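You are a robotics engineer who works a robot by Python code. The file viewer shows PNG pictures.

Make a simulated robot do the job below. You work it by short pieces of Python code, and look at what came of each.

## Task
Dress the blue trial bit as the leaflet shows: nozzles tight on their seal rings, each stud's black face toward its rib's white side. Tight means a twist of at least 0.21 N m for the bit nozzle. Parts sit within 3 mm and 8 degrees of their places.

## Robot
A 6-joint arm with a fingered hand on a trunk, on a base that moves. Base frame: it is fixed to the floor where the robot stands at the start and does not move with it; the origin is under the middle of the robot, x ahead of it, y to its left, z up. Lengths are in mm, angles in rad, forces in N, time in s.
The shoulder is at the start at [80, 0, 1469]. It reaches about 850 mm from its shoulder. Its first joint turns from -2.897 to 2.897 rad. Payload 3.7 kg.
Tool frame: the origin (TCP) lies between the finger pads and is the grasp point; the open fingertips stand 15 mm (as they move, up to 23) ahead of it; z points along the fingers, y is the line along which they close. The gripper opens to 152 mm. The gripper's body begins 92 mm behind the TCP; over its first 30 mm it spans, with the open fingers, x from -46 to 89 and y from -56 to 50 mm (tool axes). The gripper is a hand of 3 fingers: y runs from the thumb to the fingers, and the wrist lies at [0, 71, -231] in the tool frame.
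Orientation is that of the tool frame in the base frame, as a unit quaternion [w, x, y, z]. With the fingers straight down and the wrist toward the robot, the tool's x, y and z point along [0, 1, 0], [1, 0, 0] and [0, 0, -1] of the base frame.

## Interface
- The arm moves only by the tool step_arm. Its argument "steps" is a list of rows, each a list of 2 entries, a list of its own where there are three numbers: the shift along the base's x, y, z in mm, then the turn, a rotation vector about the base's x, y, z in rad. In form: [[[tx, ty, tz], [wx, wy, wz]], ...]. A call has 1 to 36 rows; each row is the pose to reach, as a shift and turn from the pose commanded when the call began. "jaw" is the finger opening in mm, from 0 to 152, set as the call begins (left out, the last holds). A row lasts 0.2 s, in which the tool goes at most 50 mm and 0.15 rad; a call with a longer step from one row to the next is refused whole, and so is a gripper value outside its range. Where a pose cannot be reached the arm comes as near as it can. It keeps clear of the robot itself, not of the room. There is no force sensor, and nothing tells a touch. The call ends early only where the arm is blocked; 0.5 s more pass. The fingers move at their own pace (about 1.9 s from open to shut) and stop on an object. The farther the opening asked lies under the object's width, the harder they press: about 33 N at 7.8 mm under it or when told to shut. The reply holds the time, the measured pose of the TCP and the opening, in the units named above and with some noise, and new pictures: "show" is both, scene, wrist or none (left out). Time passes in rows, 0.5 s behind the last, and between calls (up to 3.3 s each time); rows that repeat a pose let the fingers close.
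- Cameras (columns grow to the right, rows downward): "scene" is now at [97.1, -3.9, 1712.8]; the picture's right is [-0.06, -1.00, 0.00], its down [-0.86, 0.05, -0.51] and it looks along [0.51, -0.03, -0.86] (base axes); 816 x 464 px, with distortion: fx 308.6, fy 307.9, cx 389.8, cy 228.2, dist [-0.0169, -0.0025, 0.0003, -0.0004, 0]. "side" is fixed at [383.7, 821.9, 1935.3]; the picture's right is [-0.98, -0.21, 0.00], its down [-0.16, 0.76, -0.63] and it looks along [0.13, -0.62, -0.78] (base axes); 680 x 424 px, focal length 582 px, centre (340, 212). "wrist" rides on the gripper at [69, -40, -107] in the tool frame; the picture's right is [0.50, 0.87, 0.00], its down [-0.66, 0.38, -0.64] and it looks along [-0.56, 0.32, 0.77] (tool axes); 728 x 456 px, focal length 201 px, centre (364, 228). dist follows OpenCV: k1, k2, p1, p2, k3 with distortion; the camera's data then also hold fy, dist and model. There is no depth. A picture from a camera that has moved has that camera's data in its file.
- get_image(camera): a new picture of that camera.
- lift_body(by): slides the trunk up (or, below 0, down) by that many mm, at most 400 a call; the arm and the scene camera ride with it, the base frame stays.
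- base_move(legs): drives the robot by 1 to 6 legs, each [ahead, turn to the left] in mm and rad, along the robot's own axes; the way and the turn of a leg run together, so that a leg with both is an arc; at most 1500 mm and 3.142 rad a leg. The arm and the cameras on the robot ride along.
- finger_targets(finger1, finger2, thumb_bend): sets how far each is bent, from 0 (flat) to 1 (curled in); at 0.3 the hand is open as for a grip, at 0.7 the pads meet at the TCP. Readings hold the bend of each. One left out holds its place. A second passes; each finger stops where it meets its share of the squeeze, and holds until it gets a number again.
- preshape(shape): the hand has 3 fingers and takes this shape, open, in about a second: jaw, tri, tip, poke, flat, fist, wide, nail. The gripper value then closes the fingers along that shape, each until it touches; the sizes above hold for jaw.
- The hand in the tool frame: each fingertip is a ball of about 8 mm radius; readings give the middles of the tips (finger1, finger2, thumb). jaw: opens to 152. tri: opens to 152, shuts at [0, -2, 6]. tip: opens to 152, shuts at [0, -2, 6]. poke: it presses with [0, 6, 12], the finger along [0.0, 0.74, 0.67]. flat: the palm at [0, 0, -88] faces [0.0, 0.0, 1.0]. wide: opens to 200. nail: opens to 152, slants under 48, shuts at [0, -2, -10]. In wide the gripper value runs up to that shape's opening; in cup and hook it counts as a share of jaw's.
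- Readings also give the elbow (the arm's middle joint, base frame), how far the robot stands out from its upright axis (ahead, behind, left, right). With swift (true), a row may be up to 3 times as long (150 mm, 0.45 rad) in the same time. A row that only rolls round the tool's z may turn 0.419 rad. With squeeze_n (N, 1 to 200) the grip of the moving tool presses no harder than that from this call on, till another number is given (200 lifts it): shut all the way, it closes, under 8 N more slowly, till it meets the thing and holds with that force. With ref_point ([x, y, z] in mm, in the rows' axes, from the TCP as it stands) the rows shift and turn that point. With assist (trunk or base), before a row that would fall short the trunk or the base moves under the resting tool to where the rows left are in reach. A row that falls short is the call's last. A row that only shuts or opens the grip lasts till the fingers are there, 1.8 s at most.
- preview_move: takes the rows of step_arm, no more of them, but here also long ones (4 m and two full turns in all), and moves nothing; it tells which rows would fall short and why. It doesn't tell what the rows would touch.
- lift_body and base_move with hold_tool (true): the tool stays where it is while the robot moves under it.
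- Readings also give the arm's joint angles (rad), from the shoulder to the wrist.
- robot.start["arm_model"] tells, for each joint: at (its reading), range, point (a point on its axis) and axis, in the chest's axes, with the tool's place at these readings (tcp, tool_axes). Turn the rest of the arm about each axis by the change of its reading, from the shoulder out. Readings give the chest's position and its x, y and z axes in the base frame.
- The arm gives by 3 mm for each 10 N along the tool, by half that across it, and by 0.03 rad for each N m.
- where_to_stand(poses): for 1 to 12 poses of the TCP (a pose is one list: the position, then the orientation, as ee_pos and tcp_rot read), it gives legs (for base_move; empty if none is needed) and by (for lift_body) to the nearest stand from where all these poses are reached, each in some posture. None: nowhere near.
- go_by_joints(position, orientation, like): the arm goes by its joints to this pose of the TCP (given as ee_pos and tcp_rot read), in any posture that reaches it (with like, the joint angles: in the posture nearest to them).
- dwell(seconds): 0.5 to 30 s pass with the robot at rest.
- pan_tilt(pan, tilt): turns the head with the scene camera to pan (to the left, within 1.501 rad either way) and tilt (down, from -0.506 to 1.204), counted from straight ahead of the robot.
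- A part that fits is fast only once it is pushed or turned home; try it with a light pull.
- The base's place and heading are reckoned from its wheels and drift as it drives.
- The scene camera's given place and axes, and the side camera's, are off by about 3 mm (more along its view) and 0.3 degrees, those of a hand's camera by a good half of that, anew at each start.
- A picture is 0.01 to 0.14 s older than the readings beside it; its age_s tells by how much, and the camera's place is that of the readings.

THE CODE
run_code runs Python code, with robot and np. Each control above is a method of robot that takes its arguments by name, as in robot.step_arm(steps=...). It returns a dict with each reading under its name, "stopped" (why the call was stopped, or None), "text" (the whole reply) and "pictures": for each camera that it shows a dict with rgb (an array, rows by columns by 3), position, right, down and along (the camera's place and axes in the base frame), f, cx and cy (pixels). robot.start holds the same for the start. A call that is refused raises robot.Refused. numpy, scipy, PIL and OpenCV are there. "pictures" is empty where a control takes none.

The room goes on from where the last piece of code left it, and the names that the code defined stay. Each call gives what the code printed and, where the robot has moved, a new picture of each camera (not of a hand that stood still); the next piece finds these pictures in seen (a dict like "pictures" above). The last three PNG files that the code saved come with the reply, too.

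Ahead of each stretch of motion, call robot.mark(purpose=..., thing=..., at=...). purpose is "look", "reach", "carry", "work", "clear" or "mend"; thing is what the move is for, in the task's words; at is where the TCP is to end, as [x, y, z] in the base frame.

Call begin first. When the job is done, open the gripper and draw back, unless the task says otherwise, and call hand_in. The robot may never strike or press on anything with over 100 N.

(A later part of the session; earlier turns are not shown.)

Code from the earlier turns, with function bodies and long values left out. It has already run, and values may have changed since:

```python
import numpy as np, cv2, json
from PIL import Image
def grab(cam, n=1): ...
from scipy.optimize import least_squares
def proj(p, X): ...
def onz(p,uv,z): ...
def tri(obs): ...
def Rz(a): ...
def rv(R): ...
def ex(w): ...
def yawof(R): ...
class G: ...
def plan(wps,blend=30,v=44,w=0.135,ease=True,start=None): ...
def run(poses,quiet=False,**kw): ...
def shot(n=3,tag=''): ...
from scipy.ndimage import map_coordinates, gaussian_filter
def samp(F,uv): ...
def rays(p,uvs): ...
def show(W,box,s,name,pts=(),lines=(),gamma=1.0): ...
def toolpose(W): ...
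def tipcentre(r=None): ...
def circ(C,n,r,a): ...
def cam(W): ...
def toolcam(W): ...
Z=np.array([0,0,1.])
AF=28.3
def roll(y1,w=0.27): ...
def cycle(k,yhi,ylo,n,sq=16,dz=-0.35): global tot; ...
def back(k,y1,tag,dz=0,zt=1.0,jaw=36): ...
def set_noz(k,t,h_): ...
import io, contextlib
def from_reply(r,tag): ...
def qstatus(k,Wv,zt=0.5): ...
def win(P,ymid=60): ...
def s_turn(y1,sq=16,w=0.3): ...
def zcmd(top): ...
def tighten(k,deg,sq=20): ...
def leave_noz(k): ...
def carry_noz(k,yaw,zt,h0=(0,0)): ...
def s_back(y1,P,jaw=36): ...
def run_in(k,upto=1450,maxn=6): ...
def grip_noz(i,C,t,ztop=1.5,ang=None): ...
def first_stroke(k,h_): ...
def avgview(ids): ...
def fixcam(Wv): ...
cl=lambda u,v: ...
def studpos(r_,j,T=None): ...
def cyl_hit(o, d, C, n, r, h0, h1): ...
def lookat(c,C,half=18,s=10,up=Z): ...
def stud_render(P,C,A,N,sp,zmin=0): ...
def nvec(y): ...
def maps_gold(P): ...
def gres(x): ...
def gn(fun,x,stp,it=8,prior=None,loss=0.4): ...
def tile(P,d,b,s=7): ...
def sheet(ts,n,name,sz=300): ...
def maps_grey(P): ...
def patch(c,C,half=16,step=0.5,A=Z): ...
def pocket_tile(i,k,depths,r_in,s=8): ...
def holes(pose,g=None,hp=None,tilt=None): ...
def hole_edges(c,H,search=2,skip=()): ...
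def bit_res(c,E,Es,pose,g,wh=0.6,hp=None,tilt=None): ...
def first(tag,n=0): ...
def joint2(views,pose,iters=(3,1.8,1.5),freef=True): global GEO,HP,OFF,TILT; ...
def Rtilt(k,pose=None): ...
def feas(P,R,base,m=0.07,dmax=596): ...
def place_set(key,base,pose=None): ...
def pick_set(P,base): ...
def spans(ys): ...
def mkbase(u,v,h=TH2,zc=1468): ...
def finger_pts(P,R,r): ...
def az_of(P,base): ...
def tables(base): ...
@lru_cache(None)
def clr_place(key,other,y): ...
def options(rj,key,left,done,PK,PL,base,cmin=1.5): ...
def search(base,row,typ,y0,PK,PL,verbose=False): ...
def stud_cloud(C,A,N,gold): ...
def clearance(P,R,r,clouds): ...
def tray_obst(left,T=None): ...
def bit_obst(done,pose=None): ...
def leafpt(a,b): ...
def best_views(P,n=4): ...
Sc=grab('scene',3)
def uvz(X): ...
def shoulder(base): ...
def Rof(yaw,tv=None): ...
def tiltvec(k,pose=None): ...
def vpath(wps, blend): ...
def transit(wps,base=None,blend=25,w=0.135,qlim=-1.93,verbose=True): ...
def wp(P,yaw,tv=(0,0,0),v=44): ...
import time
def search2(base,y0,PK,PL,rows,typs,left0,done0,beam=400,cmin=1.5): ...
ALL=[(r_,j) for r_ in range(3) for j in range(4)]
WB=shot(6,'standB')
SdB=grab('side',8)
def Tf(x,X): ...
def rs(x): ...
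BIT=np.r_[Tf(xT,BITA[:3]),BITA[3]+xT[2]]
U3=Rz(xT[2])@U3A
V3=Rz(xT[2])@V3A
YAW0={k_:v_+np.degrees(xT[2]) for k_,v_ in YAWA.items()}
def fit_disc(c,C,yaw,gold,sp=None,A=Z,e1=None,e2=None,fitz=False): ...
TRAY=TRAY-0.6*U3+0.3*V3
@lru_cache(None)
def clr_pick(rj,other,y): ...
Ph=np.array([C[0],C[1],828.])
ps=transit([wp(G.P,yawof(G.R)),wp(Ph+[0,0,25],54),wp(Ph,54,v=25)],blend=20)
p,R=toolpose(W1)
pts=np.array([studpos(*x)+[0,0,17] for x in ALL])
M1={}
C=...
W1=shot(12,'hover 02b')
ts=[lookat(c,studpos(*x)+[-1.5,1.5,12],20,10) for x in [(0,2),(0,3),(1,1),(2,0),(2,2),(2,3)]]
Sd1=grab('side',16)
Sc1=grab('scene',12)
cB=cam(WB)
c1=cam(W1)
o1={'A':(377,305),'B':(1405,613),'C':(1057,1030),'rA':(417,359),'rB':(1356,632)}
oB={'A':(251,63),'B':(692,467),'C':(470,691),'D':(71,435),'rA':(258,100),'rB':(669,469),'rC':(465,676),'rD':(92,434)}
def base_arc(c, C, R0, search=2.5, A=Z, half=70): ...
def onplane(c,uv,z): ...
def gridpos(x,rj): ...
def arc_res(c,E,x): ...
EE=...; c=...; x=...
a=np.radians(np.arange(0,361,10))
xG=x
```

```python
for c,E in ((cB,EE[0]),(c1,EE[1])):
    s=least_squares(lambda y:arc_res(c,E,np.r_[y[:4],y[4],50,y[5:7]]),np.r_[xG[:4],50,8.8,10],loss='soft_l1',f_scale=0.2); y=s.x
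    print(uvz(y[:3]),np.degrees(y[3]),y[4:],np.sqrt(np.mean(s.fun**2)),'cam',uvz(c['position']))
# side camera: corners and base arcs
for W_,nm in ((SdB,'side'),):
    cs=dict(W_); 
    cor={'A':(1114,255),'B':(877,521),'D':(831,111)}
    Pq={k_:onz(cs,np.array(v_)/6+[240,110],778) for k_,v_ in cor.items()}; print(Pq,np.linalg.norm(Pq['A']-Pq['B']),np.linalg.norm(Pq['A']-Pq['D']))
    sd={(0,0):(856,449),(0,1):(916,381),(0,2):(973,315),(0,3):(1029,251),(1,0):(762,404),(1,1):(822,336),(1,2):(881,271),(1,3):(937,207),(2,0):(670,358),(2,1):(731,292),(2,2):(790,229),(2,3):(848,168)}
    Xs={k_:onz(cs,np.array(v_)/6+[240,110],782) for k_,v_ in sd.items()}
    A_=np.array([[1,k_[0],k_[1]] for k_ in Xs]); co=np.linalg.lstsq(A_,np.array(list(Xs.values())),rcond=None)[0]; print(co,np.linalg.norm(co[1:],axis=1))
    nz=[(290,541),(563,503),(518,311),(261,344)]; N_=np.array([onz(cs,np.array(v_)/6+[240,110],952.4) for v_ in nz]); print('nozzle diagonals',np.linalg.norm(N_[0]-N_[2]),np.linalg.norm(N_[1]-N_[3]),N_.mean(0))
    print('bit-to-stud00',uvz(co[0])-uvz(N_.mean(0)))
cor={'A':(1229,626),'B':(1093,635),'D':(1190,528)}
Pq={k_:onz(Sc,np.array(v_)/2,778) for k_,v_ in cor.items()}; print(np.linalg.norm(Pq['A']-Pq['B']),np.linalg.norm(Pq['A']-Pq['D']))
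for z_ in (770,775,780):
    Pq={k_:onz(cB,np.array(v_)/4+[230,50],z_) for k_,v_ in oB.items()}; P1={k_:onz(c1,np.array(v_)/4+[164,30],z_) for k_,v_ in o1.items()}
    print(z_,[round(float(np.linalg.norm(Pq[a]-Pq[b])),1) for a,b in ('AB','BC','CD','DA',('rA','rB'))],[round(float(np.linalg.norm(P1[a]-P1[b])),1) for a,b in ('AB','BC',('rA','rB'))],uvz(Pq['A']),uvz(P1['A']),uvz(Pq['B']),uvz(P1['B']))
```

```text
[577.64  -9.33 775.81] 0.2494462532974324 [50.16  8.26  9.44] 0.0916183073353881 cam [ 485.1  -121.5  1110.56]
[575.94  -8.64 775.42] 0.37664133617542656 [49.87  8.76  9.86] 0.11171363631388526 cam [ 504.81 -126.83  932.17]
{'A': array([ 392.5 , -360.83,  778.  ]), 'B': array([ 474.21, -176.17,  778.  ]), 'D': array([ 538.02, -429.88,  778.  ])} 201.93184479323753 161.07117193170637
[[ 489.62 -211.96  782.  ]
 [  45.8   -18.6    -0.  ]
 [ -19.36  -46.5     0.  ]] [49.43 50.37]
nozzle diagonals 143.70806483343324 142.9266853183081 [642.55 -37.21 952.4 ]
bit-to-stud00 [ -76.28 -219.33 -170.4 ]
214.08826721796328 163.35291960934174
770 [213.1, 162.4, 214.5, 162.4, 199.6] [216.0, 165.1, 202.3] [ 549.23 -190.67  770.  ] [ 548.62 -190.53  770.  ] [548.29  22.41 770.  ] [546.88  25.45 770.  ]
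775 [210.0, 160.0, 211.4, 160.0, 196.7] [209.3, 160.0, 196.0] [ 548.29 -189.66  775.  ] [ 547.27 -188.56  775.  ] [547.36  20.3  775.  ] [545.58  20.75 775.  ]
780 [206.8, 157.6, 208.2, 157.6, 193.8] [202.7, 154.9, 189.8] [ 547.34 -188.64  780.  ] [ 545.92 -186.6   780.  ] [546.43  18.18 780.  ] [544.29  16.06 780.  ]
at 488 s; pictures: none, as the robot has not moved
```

```python
Rr=Rz(np.radians(0.3)); T_=576.5*U3-8.9*V3+[0,0,775.5]; U3=Rr@U3; V3=Rr@V3; TRAY=T_
def studpos(r_,j,T=None): return (TRAY if T is None else T)+50*r_*U3-50*j*V3
LEFT=list(ALL); DONE=[]; TRS=[]
def meas_tray(W,name=None,searches=(4,2,1.5)):
    c=cam(W); y=np.r_[TRAY,0.]; full=lambda y:np.r_[y[:4],50,50,8.75,9.9]
    for se in searches:
        E={}
        for rj in ALL:
            C=gridpos(full(y),rj); u=proj(c,C)[0]
            if (C-c['position'])@c['along']<40 or not(15<u[0]<713 and 15<u[1]<441): continue
            e=base_arc(c,C,full(y)[6+(rj[0]==2)],se)
            if len(e)>=9: E[rj]=e
        s=least_squares(lambda y:np.r_[arc_res(c,E,full(y)),(y[2]-TRAY[2])*0.3,y[3]*100],y,loss='soft_l1',f_scale=0.15); y=s.x
    p,R=toolpose(W); W['tray']=y
    print('tray shift',(y[:3]-TRAY).round(2),'rot %.2f rms %.2f'%(np.degrees(y[3]),np.sqrt(np.mean(s.fun**2))),list(E),'| pose err',(p-G.P).round(2),'| ee err',(np.array(W['rd']['ee_pos'])-G.P).round(2))
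    if name:
        a=np.radians(np.arange(0,361,10)); show(W,(214,90,514,330),4,name,pts=list(E.values()),lines=[proj(c,circ(gridpos(full(y),rj),Z,full(y)[6+(rj[0]==2)],a)) for rj in ALL if (studpos(*rj)-c['position'])@c['along']>40])
    return (lambda rj:gridpos(full(y),rj)),p,R
g_,p,R=meas_tray(W1); print('stud in tool',R.T@(g_((0,2))-p),'world diff',g_((0,2))-p, tipcentre())
tc=tipcentre()[0]
Pg=studpos(0,2)+[0,0,16.6]-G.R@np.array([tc[0],tc[1],0])+[-0.3,0.0,0.6]; print(Pg-G.P)
robot.mark(purpose='reach',thing='grey stud',at=[round(float(x)) for x in Pg])
r=run(plan([(Pg,G.R,12)]))
W2=shot(6,'at 02'); g_,p,R=meas_tray(W2,'a.png'); print('stud in tool',R.T@(g_((0,2))-p))
```

```text
tray shift [-0.5   0.49 -0.18] rot 0.10 rms 0.12 [(0, 2), (0, 3), (1, 0), (1, 1), (1, 2), (2, 0), (2, 1), (2, 2), (2, 3)] | pose err [ 1.83  2.4  -1.76] | ee err [ 1.64  0.76 -0.6 ]
stud in tool [ 1.21 -2.43 50.93] world diff [ -2.69  -1.15 -50.92] (array([ 0.45, -0.16,  6.07]), np.float64(18.63905282427047))
[ -0.36   0.69 -35.3 ]
t 489.5 stop None pos [498.0, -317.7, 792.0] err [ 3.7  -0.33 -0.7 ] rerr(deg) [0.18 0.54 0.25] yaw 54.3 w 21.8 zc 1468.2
   tips [[16.9, 8.6, 5.4], [-16.0, 8.6, 6.9], [0.1, -18.8, 5.9]] q [0.241, -0.042, 0.0, 1.344, -0.723, -1.354, -1.422]
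tray shift [-1.   -1.2   0.53] rot 0.01 rms 0.13 [(0, 2), (0, 3), (1, 0), (1, 1), (1, 2), (2, 0), (2, 1), (2, 2), (2, 3)] | pose err [ 1.54  1.   -0.22] | ee err [ 3.7  -0.33 -0.7 ]
stud in tool [ 0.83 -3.19 16.47]
at 490 s; pictures: scene, wrist, side, a.png
```

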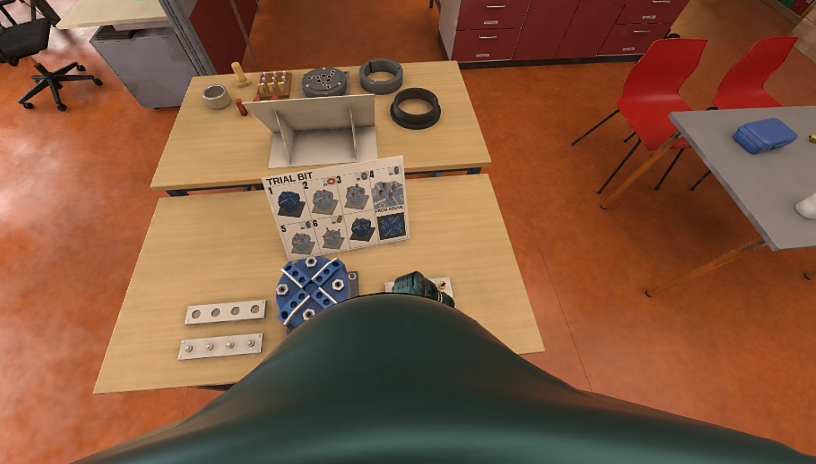

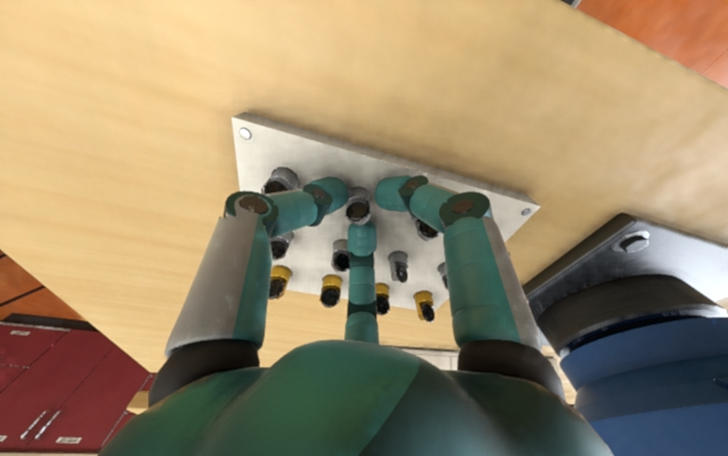

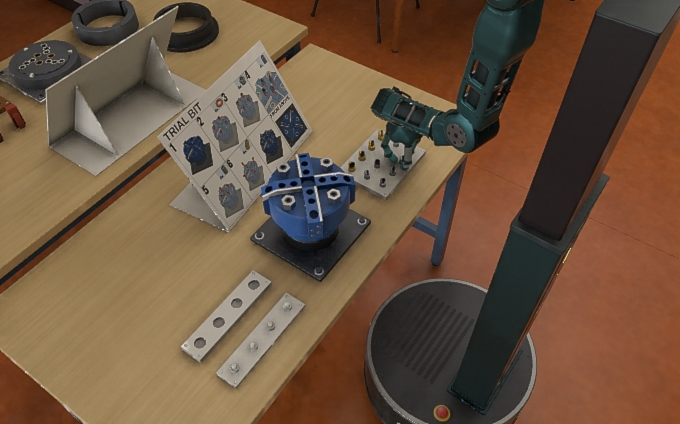

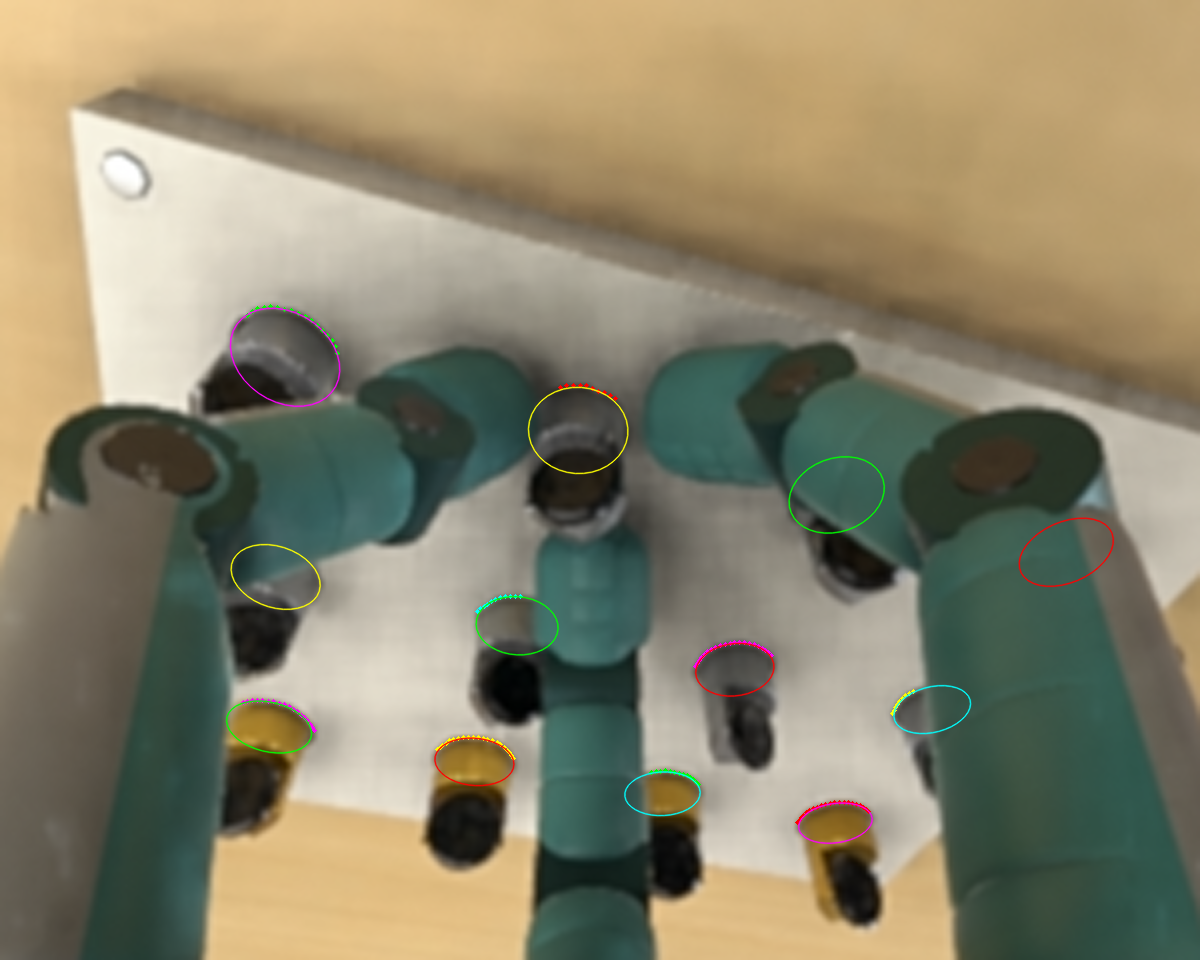

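```python
d=R@np.array([0.83-tc[0],-3.19-tc[1],0]); print(d)
dG=np.array([2.2,1.0,0]); G.P=G.P+dG     # book-keeping only
TRAY=TRAY+[-0.3,-0.3,0.1]
r=run([(G.P+[d[0],d[1],0],G.R)])
W3=shot(4,'centred 02'); g_,p,R=meas_tray(W3); print('stud in tool',R.T@(g_((0,2))-p))
r=run([(G.P,G.R)],jaw=0,squeeze_n=22)
print(tipcentre())
W4=shot(8,'grip 02'); g_,p,R=meas_tray(W4); print('stud in tool',R.T@(g_((0,2))-p))
show(W4,(304,160,424,270),9,'a.png',gamma=0.7)
```

```text
[-2.07 -2.24  0.01]
t 490.0 stop None pos [495.9, -320.1, 791.6] err [ 1.47 -1.5  -1.1 ] rerr(deg) [0.18 0.54 0.25] yaw 54.3 w 21.8 zc 1468.2
   tips [[16.9, 8.6, 5.4], [-16.0, 8.6, 6.9], [0.1, -18.8, 5.9]] q [0.255, -0.042, 0.0, 1.34, -0.724, -1.344, -1.429]
tray shift [ 0.61 -0.14  0.47] rot -0.10 rms 0.14 [(0, 2), (0, 3), (1, 1), (1, 2), (2, 0), (2, 1), (2, 2), (2, 3)] | pose err [ 0.31  0.29 -0.99] | ee err [ 1.47 -1.5  -1.1 ]
stud in tool [ 0.64  0.32 15.64]
t 491.2 stop None pos [495.3, -319.7, 790.3] err [ 0.87 -1.1  -2.4 ] rerr(deg) [0.18 0.54 0.25] yaw 54.3 w 13.1 zc 1468.2
   tips [[12.0, 6.8, 5.2], [-12.3, 7.1, 4.4], [0.0, -11.6, 4.8]] q [0.253, -0.042, 0.0, 1.339, -0.724, -1.342, -1.428]
(array([-0.22,  1.65,  4.8 ]), np.float64(13.255264449955627))
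tray shift [ 0.76 -0.23  0.4 ] rot -0.12 rms 0.16 [(0, 3), (1, 1), (1, 2), (2, 0), (2, 1), (2, 2), (2, 3)] | pose err [ 0.18  0.34 -1.59] | ee err [ 0.87 -1.1  -2.4 ]
stud in tool [ 0.35  0.37 15.11]
at 491 s; pictures: scene, wrist, side, a.png
```

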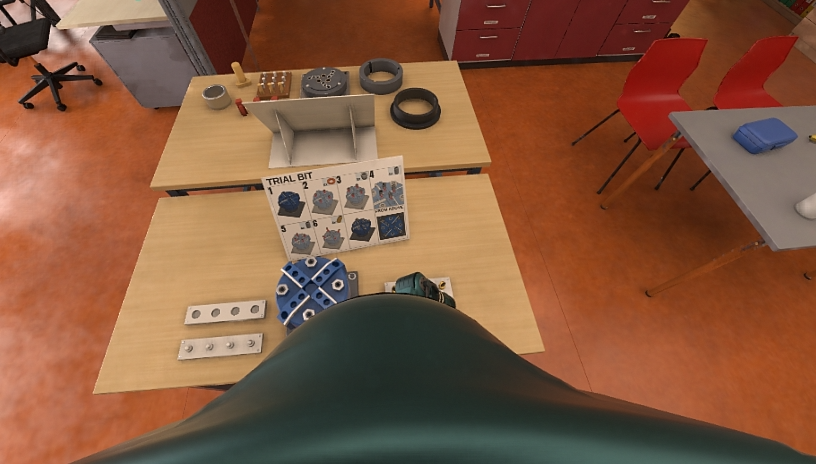

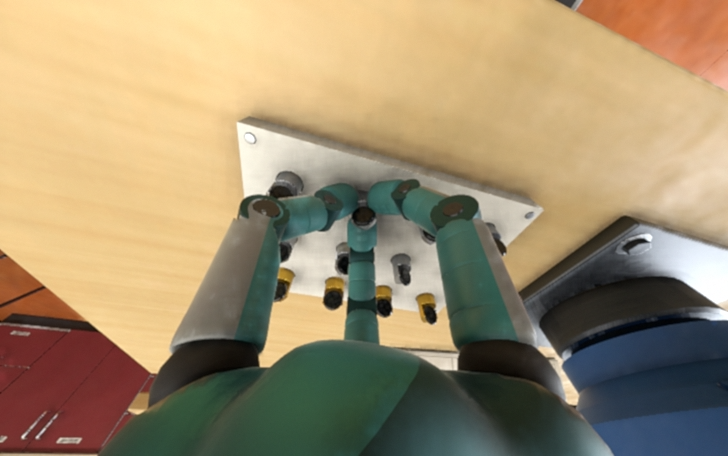

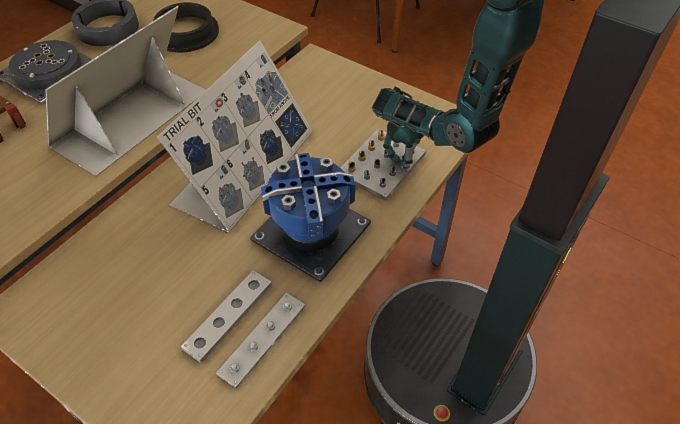

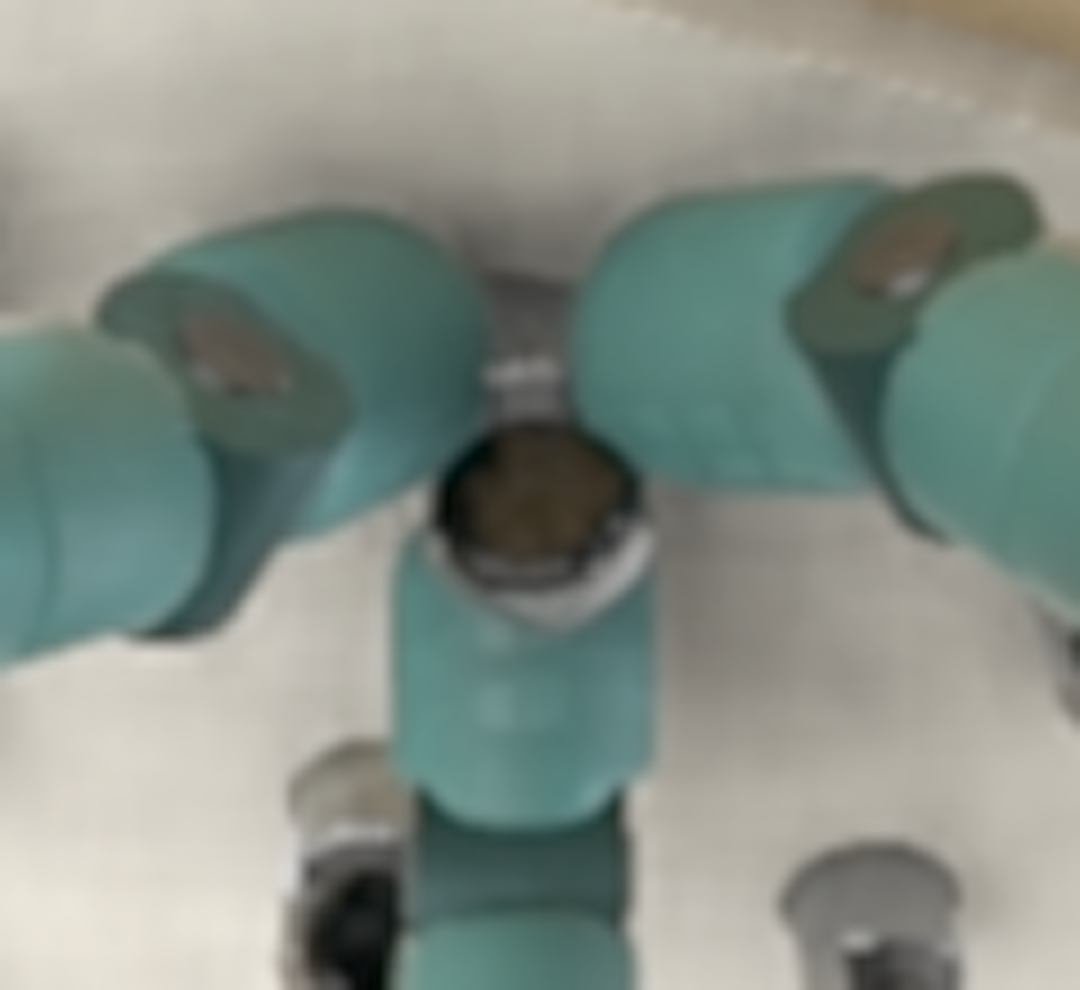

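```python
print(AF)
last=None
for L in G.log:
    if 'fingertips' in L:
        tcn=tipcentre(L); key=(round(L['grip_width']),)
        if key!=last and L['clock']<230: print(L['clock'],L['grip_width'],tcn[0].round(1),round(2*(tcn[1]-8),1))
        last=key
c=toolcam(W4)
ts=[lookat(toolcam(W_),np.array([0,0,2.]),20,14,up=np.array([0,0,-1.])) for W_ in (W3,W4)]
sheet(ts,2,'a.png',560)
```

```text
28.3
3.6 47.0 [-0.4  0.8  6.4] 45.8
14.1 38.2 [-0.1 -0.4  5.9] 37.4
15.4 19.7 [-0.8  1.3  5.4] 19.1
17.2 31.2 [ 0.1 -0.1  6.5] 31.7
18.4 20.6 [-0.9 -0.9  6. ] 19.7
23.9 21.7 [-0.5 -0.8  5.1] 19.0
24.6 21.1 [-0.7 -0.7  5.1] 19.2
25.9 27.5 [ 1.  -0.   5.7] 25.3
28.8 28.9 [-0.5  1.   6. ] 29.2
29.9 34.4 [ 0.4 -0.1  6.2] 35.7
31.1 21.8 [ 0.8 -0.1  5.8] 19.8
36.6 31.9 [0.1 0.1 6.3] 32.4
39.4 31.4 [ 0.2 -0.   6.4] 32.2
40.7 34.0 [-0.6  0.5  6.3] 36.3
41.8 21.2 [-0.8  0.1  6. ] 21.1
45.9 20.4 [-1.1 -1.   5.9] 18.9
47.2 20.8 [0.4 0.1 5.7] 19.9
48.6 33.1 [-0.6 -0.6  6. ] 32.5
53.6 34.1 [-0.2 -0.1  6.1] 35.4
54.7 20.1 [ 1.2 -0.8  6.1] 19.7
59.0 21.6 [ 0.6 -1.4  5.7] 20.4
60.3 20.5 [ 0.  -0.3  6. ] 20.2
61.5 31.9 [-0.4 -0.4  5.9] 33.0
64.3 43.4 [-0.2  0.4  5.5] 44.5
65.4 41.5 [ 0.3 -0.3  5.7] 40.3
66.7 26.5 [-0.6  1.1  5.5] 24.3
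76.8 37.5 [0.5 0.3 6.2] 38.5
78.0 28.8 [ 0.5 -0.6  4.8] 25.0
80.8 28.3 [ 0.7 -1.   4.8] 24.1
84.6 39.2 [-0.5  0.5  6.2] 37.9
85.7 28.9 [-0.5 -0.3  5.3] 26.1
88.6 28.0 [-1.4  0.5  5. ] 23.7
92.6 39.2 [0.1 0.1 6. ] 37.0
93.7 26.7 [ 0.3 -0.3  5.3] 24.4
96.5 26.4 [-0.3 -0.3  5. ] 23.3
99.3 39.5 [ 0.8 -0.2  5.8] 38.7
100.6 30.3 [0.2 0.  5.2] 26.6
106.1 38.9 [-1.   0.2  5.7] 38.6
107.6 24.0 [0.4 0.8 6.2] 23.6
112.4 37.1 [ 0.6 -0.2  5.6] 37.8
113.3 27.7 [ 0.8 -0.4  5.9] 28.3
117.9 38.5 [-0.  -0.5  5.7] 37.2
119.0 26.5 [ 0.  -1.1  5.7] 23.6
123.8 37.1 [-0.6 -0.4  6.1] 37.6
125.5 27.4 [ 0.1 -0.   5.8] 24.8
131.0 37.7 [ 0.4 -0.2  5.7] 37.9
133.0 27.2 [-0.5 -0.3  5.3] 24.6
134.9 27.7 [-0.5 -0.3  5.1] 24.6
137.8 38.6 [-0.8 -0.1  6.1] 38.8
138.9 24.7 [ 0.1 -1.1  5.9] 23.1
140.8 25.7 [-0.1 -0.5  5.5] 22.7
144.4 38.3 [ 0.5 -0.   6.2] 38.3
146.2 29.6 [-0.  -0.2  4.9] 26.5
148.6 28.5 [-0.5  0.2  5.7] 27.0
151.3 35.5 [ 0.3 -0.1  6.2] 35.3
152.9 24.0 [-0.1  0.6  5.8] 23.2
157.5 36.9 [-0.5 -0.1  5.9] 36.6
158.4 29.7 [-0.2 -0.5  5.5] 28.3
162.9 36.1 [-0.2  0.2  6.5] 35.8
164.1 25.1 [-0.4 -0.2  6.4] 24.0
166.1 24.3 [-0.6  0.6  6. ] 22.7
169.1 35.2 [0.4 0.2 6.6] 36.3
170.0 26.5 [-0.9 -0.3  6.1] 25.7
171.9 27.1 [-0.  -0.7  5. ] 23.2
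174.6 36.2 [ 0.1 -0.1  6.4] 35.8
175.6 27.2 [ 0.  -0.2  5.3] 25.2
180.0 35.1 [ 0.4 -0.6  6. ] 35.9
180.6 23.7 [-0.6  0.   6.6] 26.5
181.9 24.9 [ 0.1 -0.3  5.6] 23.8
182.5 27.7 [-0.  -0.5  6.7] 28.1
185.3 42.2 [1.2 0.5 6. ] 43.4
186.5 41.0 [-0.3  0.4  6. ] 40.8
187.8 24.2 [-1.3 -0.4  5.9] 23.7
191.3 24.7 [-1.4 -0.8  5.7] 22.9
199.8 37.1 [-0.8 -1.   6.1] 35.6
202.9 26.4 [0.3 0.3 5.3] 23.9
205.9 35.2 [0.4 0.1 6.2] 36.1
208.7 24.7 [-0.3  0.7  6. ] 24.5
211.8 36.6 [ 0.4 -0.5  5.6] 35.4
215.2 28.2 [ 0.1 -0.1  4.6] 24.4
218.6 36.6 [-0.1 -0.2  6.5] 36.5
221.2 28.5 [-0.5  1.3  5.3] 25.1
224.1 37.2 [ 0.  -0.2  5.7] 35.6
227.7 30.4 [-0.3 -0.8  5. ] 25.1
at 491 s; pictures: a.png
```

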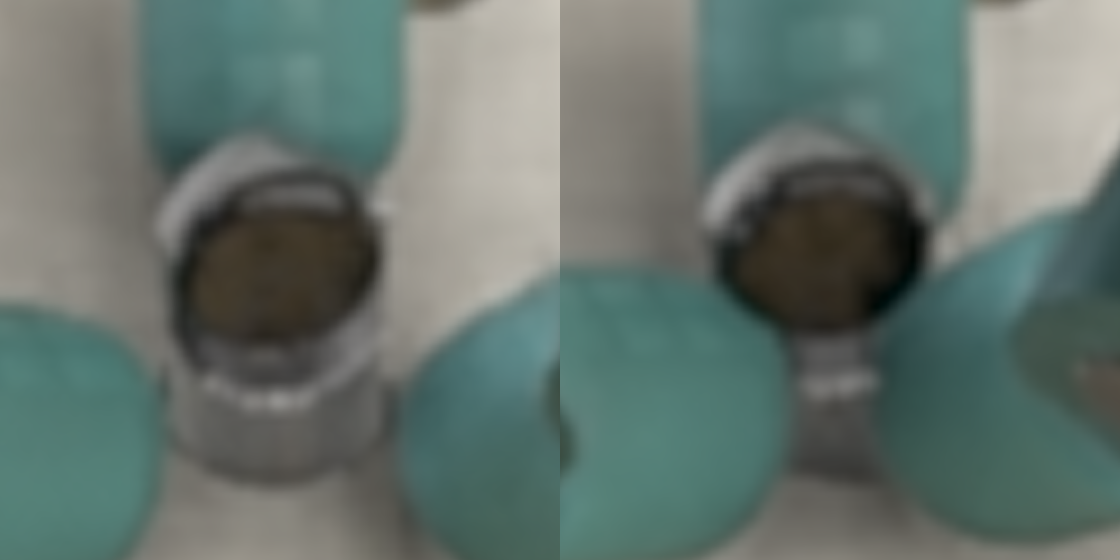

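```python
from scipy.ndimage import binary_dilation
# shape: Rs,h1,rd,hd,xd,td,rake,h2,apex,xc,yc,slope
SH={'s':np.array([7.9,9.3,7.0,17.3,2.0,1.6,0.2,20.0,7.8,-3.0,6.9,0.0]),'g':np.array([9.4,10.5,8.5,20.0,2.3,1.9,0.2,23.0,9.3,-3.6,8.2,0.0])}
def cylh(o,d,C,A,R_,a,b):
    oc=o-C; oa=oc@A; da=d@A; op=oc-oa*A; dp=d-da[:,None]*A; aa=(dp*dp).sum(1)+1e-12; bb=dp@op; ds=bb*bb-aa*(op@op-R_*R_); sq=np.sqrt(np.maximum(ds,0))
    t0=(-bb-sq)/aa; t1=(-bb+sq)/aa; da=np.where(abs(da)<1e-9,1e-9,da); s0=np.minimum((a-oa)/da,(b-oa)/da); s1=np.maximum((a-oa)/da,(b-oa)/da)
    ti=np.maximum(t0,s0); ok=(ds>0)&(ti<np.minimum(t1,s1)); return np.where(ok,ti,np.inf),s0>t0,(op+dp*ti[:,None])/R_
def render2(P,C,A,N,sh,zmin=0.):
    Rs,h1,rd,hd,xd,td,rk,h2,ap,xc,yc,sl=sh; F=np.array([N,np.cross(A,N),A]); o=F@(P['o']-C); d=P['d']@F.T; X_,Y_,Z_=np.eye(3)
    t1,cap1,n1=cylh(o,d,np.zeros(3),Z_,Rs,zmin,h1)
    n=np.array([np.cos(rk),0,np.sin(rk)]); D=np.array([xd,0,hd]); t3,cap3,n3=cylh(o,d,D,n,rd,-td,0)
    pl=[(np.array([-sl,0,1.]),np.array([0,0,h2])),(n,D-td*n),(Y_,np.array([0,yc,0])),(-Y_,np.array([0,-yc,0])),(np.array([-yc,ap+xc,0]),np.array([-ap,0,0])),(np.array([-yc,-(ap+xc),0]),np.array([-ap,0,0])),(-Z_,np.array([0,0,h1-1]))]
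    Nn=np.array([p[0] for p in pl]); num=np.array([(p[1]-o)@p[0] for p in pl]); dn=d@Nn.T; dn=np.where(abs(dn)<1e-9,1e-9,dn); tt=num/dn
    ti=np.where(dn<0,tt,-np.inf); fid=ti.argmax(1); t2=ti.max(1); t2=np.where(t2<np.where(dn>0,tt,np.inf).min(1),t2,np.inf)
    tm=np.minimum(np.minimum(t1,t2),t3-1e-3); hit=np.isfinite(tm); a1=hit&(t1==tm); a2=hit&(t2==tm)&~a1; a3=hit&~a1&~a2
    s1=a1&~cap1; n1=np.nan_to_num(n1); 
    L=[a3&cap3,a3&~cap3,s1,a1&cap1]+[a2&(fid==i) for i in range(6)]+[np.where(s1,n1[:,0],0),np.where(s1,n1[:,1],0)]
    k=P['k']; H,Wd=P['shape']; M=np.array(L,np.float32).reshape(len(L),H//k,k,Wd//k,k).mean((2,4))
    return gaussian_filter(M,(0,P.get('sig',0.7),P.get('sig',0.7)))
def tealmask(f): return (f[...,1]>f[...,0]*1.08+3)&(f[...,1]>f[...,2]*0.9)
def synth(P,M,bgb,w,lam=0.02):
    bg=1-M[:10].sum(0); B=np.concatenate([M,bgb*bg]).reshape(len(M)+len(bgb),-1).T*w[:,None]; Y=np.sqrt(P['img'].reshape(-1,3)/255)**2*w[:,None]
    pr=np.zeros((B.shape[1],3)); pr[:2]=0.2; pr[2:10]=P.get('body',0.55); pr[len(M)]=0.8
    co=np.linalg.solve(B.T@B+lam*np.eye(B.shape[1])*15,B.T@Y+lam*15*pr); return (B@co-Y),B@co
def mkobs(c,C,gold,A=Z):
    P=patch(c,C+11*A,14,1/3,A); f=P['img']; H,Wd=f.shape[:2]; ys,xs=np.mgrid[-1:1:H*1j,-1:1:Wd*1j]
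    d=P['d'].reshape(P['shape']+(3,))[1::3,1::3]; X=P['o']+d*((C-P['o'])@A/(d@A))[...,None]; rr=np.linalg.norm(X-C,axis=2)-(9.4 if gold else 7.9)
    P['bgb']=np.array([np.ones_like(xs),xs,ys,np.exp(-rr.clip(0)/6),np.exp(-rr.clip(0)/0.9)])
    bad=binary_dilation(tealmask(f),iterations=2)|(f[...,0]-f[...,2]>45)&(f[...,2]>105)
    M=render2(P,C,A,np.cross(A,[0,1,0])/np.linalg.norm(np.cross(A,[0,1,0])),SH['g' if gold else 's']); near=binary_dilation(M[:10].sum(0)>0.1,iterations=5)
    P['w']=(near&~bad).astype(float).ravel(); P['body']=np.array([.7,.55,.25]) if gold else 0.55; return P
def tile2(P,M,sz=300):
    s=sz/max(P['img'].shape[:2]); a=cv2.resize(P['img'],None,fx=s,fy=s,interpolation=cv2.INTER_CUBIC); a=(255*np.clip(a/255,0,1)**0.75).astype(np.uint8).copy()
    for m,col in ((M[:10].sum(0),(0,255,0)),(M[0]+M[1],(255,0,0)),(M[4],(0,128,255)),(M[2],(255,255,0))):
        mm=(cv2.resize(m,None,fx=s,fy=s,interpolation=cv2.INTER_CUBIC)>0.5).astype(np.uint8); cs,_=cv2.findContours(mm,cv2.RETR_LIST,cv2.CHAIN_APPROX_NONE); cv2.drawContours(a,cs,-1,col,1)
    return a[:sz,:sz]
with contextlib.redirect_stdout(io.StringIO()):
    GB=meas_tray(WB)[0]; G1=meas_tray(W1)[0]; G2=meas_tray(W2)[0]; G3=meas_tray(W3)[0]
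OBS=[]
for W_,g_,lst in ((W1,G1,[(0,2),(0,3),(1,1),(2,0),(2,2),(2,3)]),(W3,G3,[(0,2),(1,1),(2,0),(2,2),(2,3)]),(WB,GB,[(0,0),(0,1),(0,2),(0,3),(1,0),(1,1),(1,2),(1,3),(2,0),(2,3)])):
    for rj in lst: OBS.append(dict(rj=rj,tag=W_['tag'],C=g_(rj),P=mkobs(cam(W_),g_(rj),rj[0]==2),x=np.array([0,0,float(YAW0[rj])])))
def ores(o,x,sh):
    M=render2(o['P'],o['C']+[x[0],x[1],0],Z,nvec(x[2]),sh); return np.r_[synth(o['P'],M,o['P']['bgb'],o['P']['w'])[0].mean(1)*8,x[0]*2,x[1]*2]
t0=time.time()
for it in range(3):
    for o in OBS: o['x'],o['rms']=gn(lambda x:ores(o,x,SH['g' if o['rj'][0]==2 else 's']),o['x'],np.array([.25,.25,2.5]),it=3,loss=0.6)
    for ty in 'sg':
        os_=[o for o in OBS if (o['rj'][0]==2)==(ty=='g')]
        SH[ty],rms=gn(lambda sh:np.concatenate([ores(o,o['x'],sh) for o in os_]),SH[ty],np.array([.2,.4,.2,.3,.2,.2,.025,.4,.3,.5,.25,.06]),it=2,loss=0.6); print(ty,SH[ty].round(2),round(rms,3),round(time.time()-t0))
for o in OBS: print(o['tag'],o['rj'],o['x'].round(1),round(o['rms'],3))
sheet([tile2(o['P'],render2(o['P'],o['C']+[o['x'][0],o['x'][1],0],Z,nvec(o['x'][2]),SH['g' if o['rj'][0]==2 else 's'])) for o in OBS],6,'a.png',300)
```

```text
s [ 7.69  9.23  7.14 17.32  2.09  1.69  0.22 19.04  8.94 -4.05  7.26 -0.08] 0.234 14
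g [ 8.95 10.99  8.76 19.51  2.16  2.04  0.19 22.72 10.18 -3.74  8.55 -0.02] 0.256 19
s [ 7.62  9.27  7.22 17.36  2.12  1.68  0.22 18.69  9.31 -4.46  7.38 -0.07] 0.229 34
g [ 8.93 11.1   8.81 19.34  2.12  2.15  0.18 22.57 10.41 -3.74  8.74 -0.04] 0.254 39
s [ 7.61  9.39  7.29 17.36  2.11  1.66  0.22 18.5   9.36 -4.45  7.43 -0.1 ] 0.228 53
g [ 8.92 11.07  8.84 19.26  2.12  2.3   0.17 22.49 10.63 -3.78  8.84 -0.03] 0.252 58
hover 02b (0, 2) [  0.6  -0.  187.8] 0.227
hover 02b (0, 3) [  0.4  -0.3 121.6] 0.268
hover 02b (1, 1) [  0.4   0.1 125.1] 0.215
hover 02b (2, 0) [ -0.1  -0.4 141.3] 0.238
hover 02b (2, 2) [  0.4   0.1 166.6] 0.305
hover 02b (2, 3) [  0.6   0.  182.6] 0.226
centred 02 (0, 2) [  0.3  -0.2 188.5] 0.225
centred 02 (1, 1) [  1.4   0.  126.9] 0.196
centred 02 (2, 0) [  0.1  -0.4 141.8] 0.22
centred 02 (2, 2) [  0.5  -0.1 168.4] 0.292
centred 02 (2, 3) [  0.4  -0.2 186.5] 0.225
standB (0, 0) [ -0.4  -0.1 154.9] 0.174
standB (0, 1) [ -0.7  -0.2 164.8] 0.225
standB (0, 2) [ -0.7   0.1 186.3] 0.237
standB (0, 3) [ -0.5   0.2 119.4] 0.253
standB (1, 0) [ -0.1   0.1 188.2] 0.198
standB (1, 1) [ -0.1   0.  118.4] 0.155
standB (1, 2) [ -0.2   0.2 130.3] 0.247
standB (1, 3) [ -0.2  -0.  160.1] 0.228
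standB (2, 0) [ -1.7   0.1 128.9] 0.302
standB (2, 3) [ -0.9   0.5 187.1] 0.265
at 491 s; pictures: a.png
```

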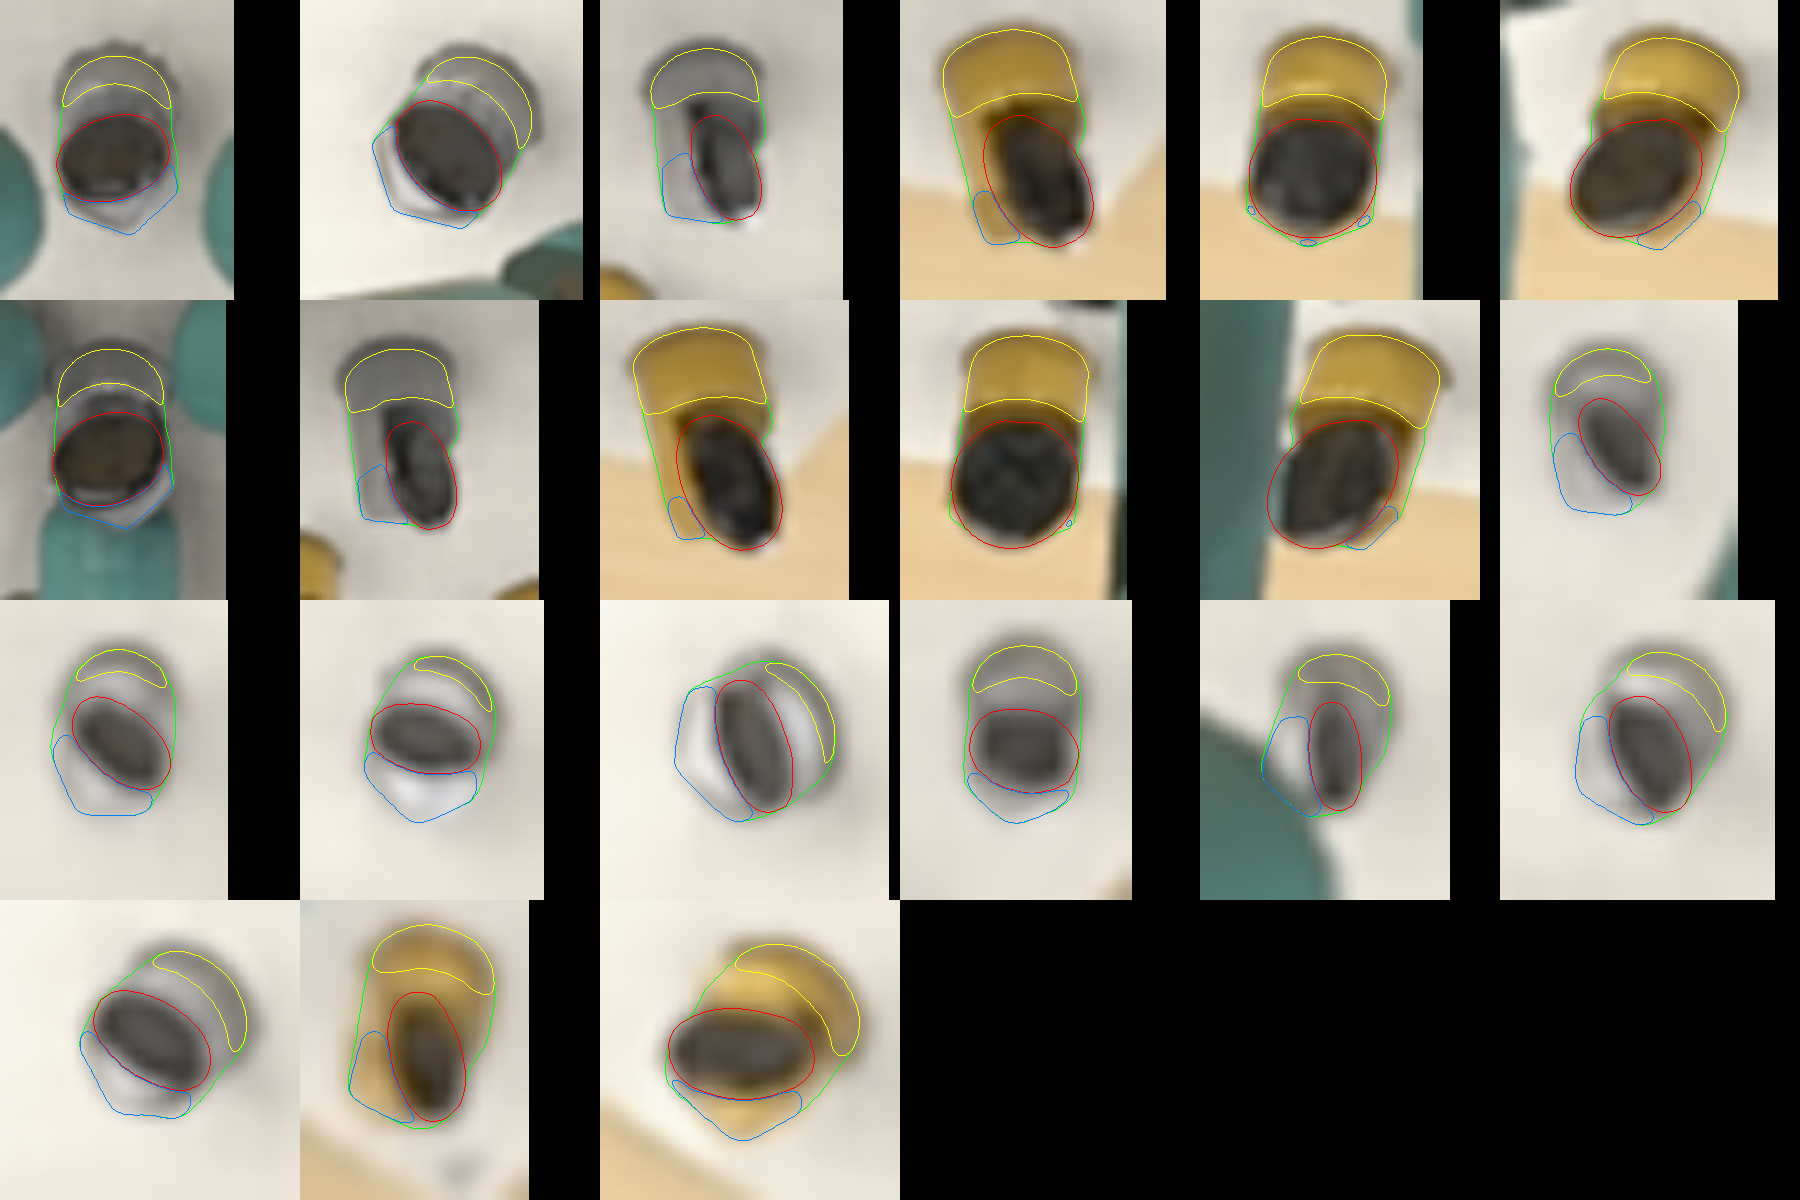

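```python
SH['s'][[0,8,9,10]]=[7.75,8.9,-4.2,7.2]; SH['g'][[0,8,9,10]]=[9.2,10.2,-3.9,8.5]
def inpaint_bg(P,M):
    # background behind the stud, carried in from the pixels around it
    m=binary_dilation(M[:10].sum(0)>0.15,iterations=1); f=P['img']/255; w=(~m).astype(float); out=np.zeros_like(f); den=np.zeros(m.shape)
    for sg,k in ((0.8,1),(2,0.02),(5,0.0005)):
        out+=k*gaussian_filter(f*w[...,None],(sg,sg,0)); den+=k*gaussian_filter(w,sg)
    return np.where(m[...,None],out/np.maximum(den,1e-9)[...,None],f)
def fit_stud(c,C,A,e1,yaw,gold,zmin=0.,prior=1.0,occl=None,tiltfree=False,it=6,multi=(0,)):
    sh=SH['g' if gold else 's']; e2=np.cross(A,e1); P=patch(c,C+11*A,14,1/3,A); f=P['img']; body=np.array([.6,.47,.2]) if gold else 0.45
    def pose(x):
        Rr=ex(x[3]*e1+x[4]*e2) if tiltfree else np.eye(3); piv=C+9*A+x[0]*e1+x[1]*e2; N=np.cos(np.radians(x[2]))*e1+np.sin(np.radians(x[2]))*e2
        return piv-9*Rr@A,Rr@A,Rr@N
    best=None
    for dy in multi:
        x=np.array([0,0,yaw+dy,0,0][:5 if tiltfree else 3],float)
        for rnd in range(2):
            M=render2(P,*pose(x),sh,zmin); cov=M[:10].sum(0); bg=inpaint_bg(P,M)
            from scipy.ndimage import binary_erosion
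            front=tealmask(f)&binary_erosion(cov>0.5,iterations=2)          # finger in front of the stud
            lab,nl=__import__('scipy.ndimage',fromlist=['label']).label(tealmask(f)&binary_dilation(cov>0.3,iterations=2))
            bad=np.zeros_like(front)
            for l in range(1,nl+1):
                if (front&(lab==l)).sum()>=4: bad|=(lab==l)
            w=(binary_dilation(cov>0.1,iterations=2)&~binary_dilation(bad,iterations=2)).astype(float).ravel()
            def fun(x):
                M=render2(P,*pose(x),sh,zmin); Y=(f/255-(1-M[:10].sum(0))[...,None]*bg).reshape(-1,3)*w[:,None]; B=M.reshape(12,-1).T*w[:,None]
                pr=np.zeros((12,3)); pr[:2]=0.17; pr[2:10]=body; co=np.linalg.solve(B.T@B+0.3*np.eye(12),B.T@Y+0.3*pr)
                return np.r_[((B@co-Y)*5).ravel(),x[0]*prior,x[1]*prior,np.degrees(x[3:])*0.3]
            x,rms=gn(fun,x,np.array([.25,.25,2.5,.02,.02][:len(x)]),it=it,loss=0.4)
        rms*=np.sqrt(len(w)/w.sum())
        if best is None or rms<best[1]: best=(x,rms)
    x,rms=best; return x,pose(x),rms,tile2(P,render2(P,*pose(x),sh,zmin),400)
# in the tool frame: e1 = tool y (azimuth = yaw), A = -tool z
AT=np.array([0,0,-1.]); ET=np.array([0,1.,0])
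ts=[]
for W_,C_ in ((W3,[0.64,0.32,15.64]),(W4,[0.35,0.37,15.11])):
    for y_ in (-6,6):
        x,po,rms,t=fit_stud(toolcam(W_),np.array(C_),AT,ET,130+y_,False); ts.append(t); print(W_['tag'],x,po[0],'face az',x[2]+yawof(toolpose(W_)[1]),rms)
sheet(ts,4,'a.png',400)
```

```text
centred 02 [  0.2   -0.46 137.75] [ 0.18  0.52 15.64] face az 192.04891394712695 0.22687951897399428
centred 02 [  0.22  -0.47 138.08] [ 0.17  0.54 15.64] face az 192.38048087634104 0.2218772532773641
grip 02 [ -0.24  -0.23 109.07] [ 0.12  0.13 15.11] face az 163.3859691273342 0.20592709798650985
grip 02 [  0.39  -0.37 121.58] [-0.02  0.76 15.11] face az 175.89497136170957 0.22317424724415239
at 491 s; pictures: a.png
```

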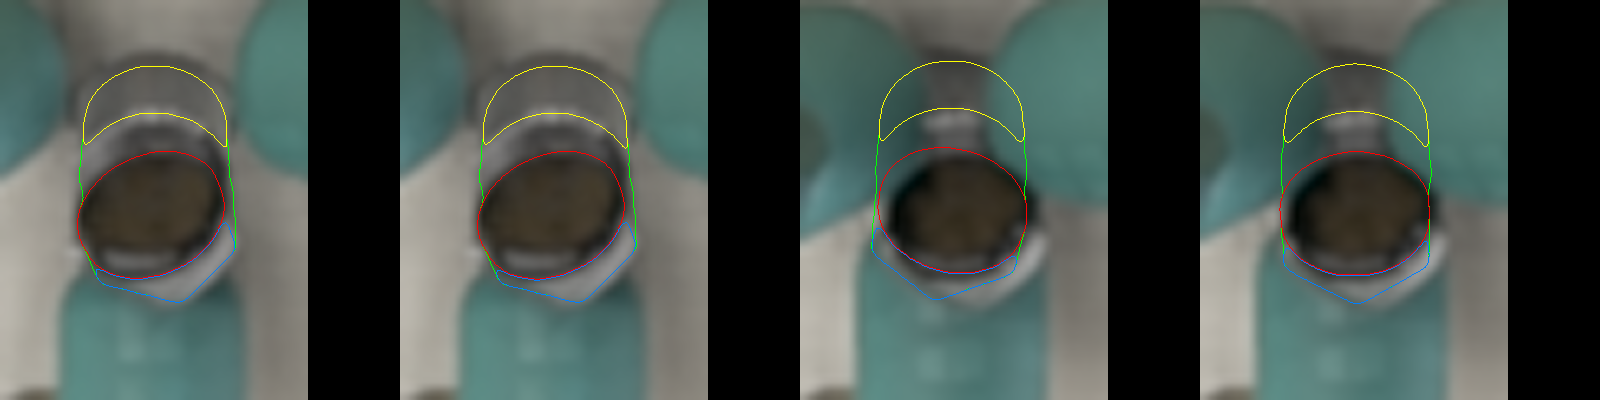

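```python
def fit_head(c,C,A,e1,yaw,gold,prior=0.5,tiltfree=False,it=5,multi=(0,),hz=0.):
    sh=SH['g' if gold else 's'].copy(); sh[2]-=0.15; e2=np.cross(A,e1); P=patch(c,C+13*A,13,1/3,A); f=P['img']; body=np.array([.6,.47,.2]) if gold else 0.45
    def pose(x):
        N=np.cos(np.radians(x[2]))*e1+np.sin(np.radians(x[2]))*e2; return C+x[0]*e1+x[1]*e2,A,N
    def rend(x):
        M=render2(P,*pose(x),sh,0); M[[2,3,10,11]]=0; return M
    best=None
    for dy in multi:
        x=np.array([0,0,yaw+dy],float)
        for rnd in range(3):
            M=rend(x); cov=M[:10].sum(0); bg=inpaint_bg(P,M); w=binary_dilation(cov>0.1,iterations=2).astype(float).ravel()
            def fun(x):
                M=rend(x)[:10]; Y=(f/255-(1-M.sum(0))[...,None]*bg).reshape(-1,3)*w[:,None]; B=M.reshape(10,-1).T*w[:,None]
                pr=np.zeros((10,3)); pr[:2]=0.17; pr[2:10]=body; co=np.linalg.solve(B.T@B+0.3*np.eye(10),B.T@Y+0.3*pr)
                E=B@co-Y; return np.r_[(E*5).ravel(),((E[:,1]-E[:,0])*10),x[0]*prior,x[1]*prior]
            x,rms=gn(fun,x,np.array([.25,.25,2.5]),it=it,loss=0.4)
        rms*=np.sqrt(len(w)/w.sum())
        if best is None or rms<best[1]: best=(x,rms)
    x,rms=best; return x,pose(x),rms,tile2(P,rend(x),400)
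ts=[]
for W_,C_ in ((W3,[0.64,0.32,15.64]),(W4,[0.35,0.37,15.11])):
    for y_ in (-10,10):
        x,po,rms,t=fit_head(toolcam(W_),np.array(C_),AT,ET,130+y_,False); ts.append(t); print(W_['tag'],x,po[0],'face az',x[2]+yawof(toolpose(W_)[1]),rms)
sheet(ts,4,'a.png',400)
```

```text
centred 02 [  0.31  -0.76 136.74] [-0.12  0.63 15.64] face az 191.03580074654673 0.18468793593281974
centred 02 [  0.33  -0.77 136.67] [-0.13  0.65 15.64] face az 190.9630793567972 0.1839546650339164
grip 02 [  1.08  -0.71 132.1 ] [-0.36  1.45 15.11] face az 186.4188038374581 0.18878116964088404
grip 02 [  1.09  -0.74 132.15] [-0.39  1.46 15.11] face az 186.46349614495065 0.1892696627584156
at 491 s; pictures: a.png
```

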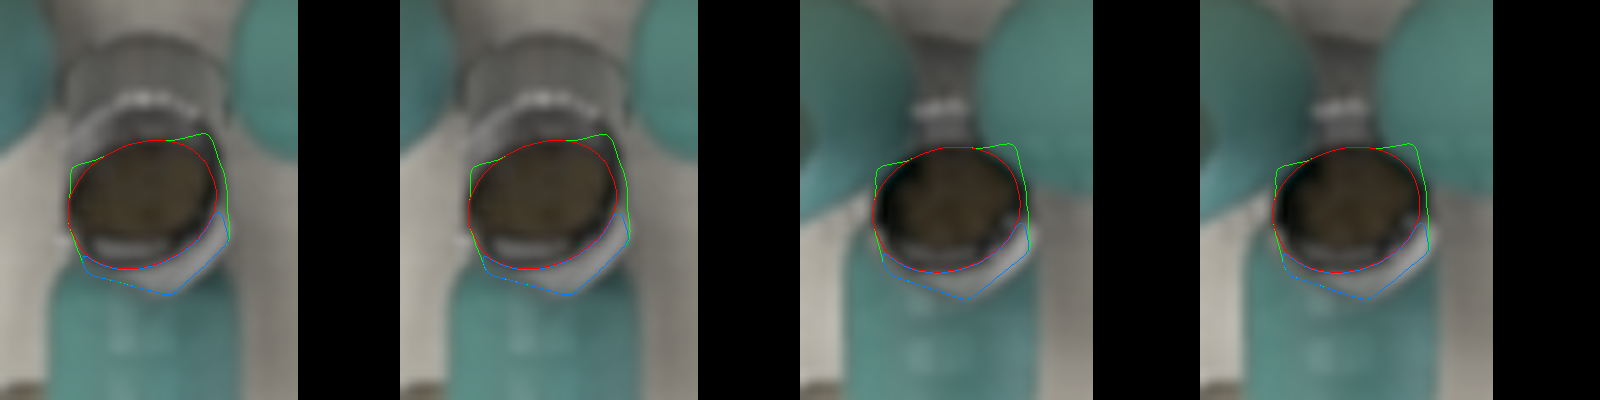

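```python
Ci=holes(BIT)['i2'][0]
robot.mark(purpose='carry',thing='grey stud',at=[round(float(x)) for x in Ci+[0,0,16]])
r=run(plan([(G.P+[0,0,36],G.R,12)]))
LEFT.remove((0,2))
W5=shot(8,'lift 02'); g_,p,R=meas_tray(W5); print(tipcentre())
x,po,rms,t=fit_head(toolcam(W5),np.array([0.35,0.37,15.11]),AT,ET,130,False); print(x,po[0],rms)
a=show(W5,(314,150,414,250),8,None,gamma=0.7)
Sd2=grab('side',12); b=show(Sd2,(375,125,425,175),16,None,gamma=0.6)
Image.fromarray(np.hstack([a,b])).save('a.png'); Image.fromarray(t).save('b.png')
```

```text
t 492.4 stop None pos [494.4, -319.3, 826.6] err [-0.03 -0.7  -2.1 ] rerr(deg) [0.18 0.54 0.25] yaw 54.3 w 13.1 zc 1468.2
   tips [[12.0, 6.8, 5.2], [-12.3, 7.1, 4.4], [0.0, -11.6, 4.8]] q [0.258, -0.082, 0.0, 1.527, -0.707, -1.452, -1.529]
tray shift [ 1.75 -0.45 -0.32] rot 0.04 rms 0.11 [(0, 2), (0, 3), (1, 1), (2, 0), (2, 1), (2, 2), (2, 3)] | pose err [-0.12  0.04 -1.79] | ee err [-0.03 -0.7  -2.1 ]
(array([-0.22,  1.65,  4.8 ]), np.float64(13.255264449955627))
[  1.22  -0.69 130.91] [-0.34  1.59 15.11] 0.178483005859147
at 492 s; pictures: scene, wrist, side, a.png, b.png
```

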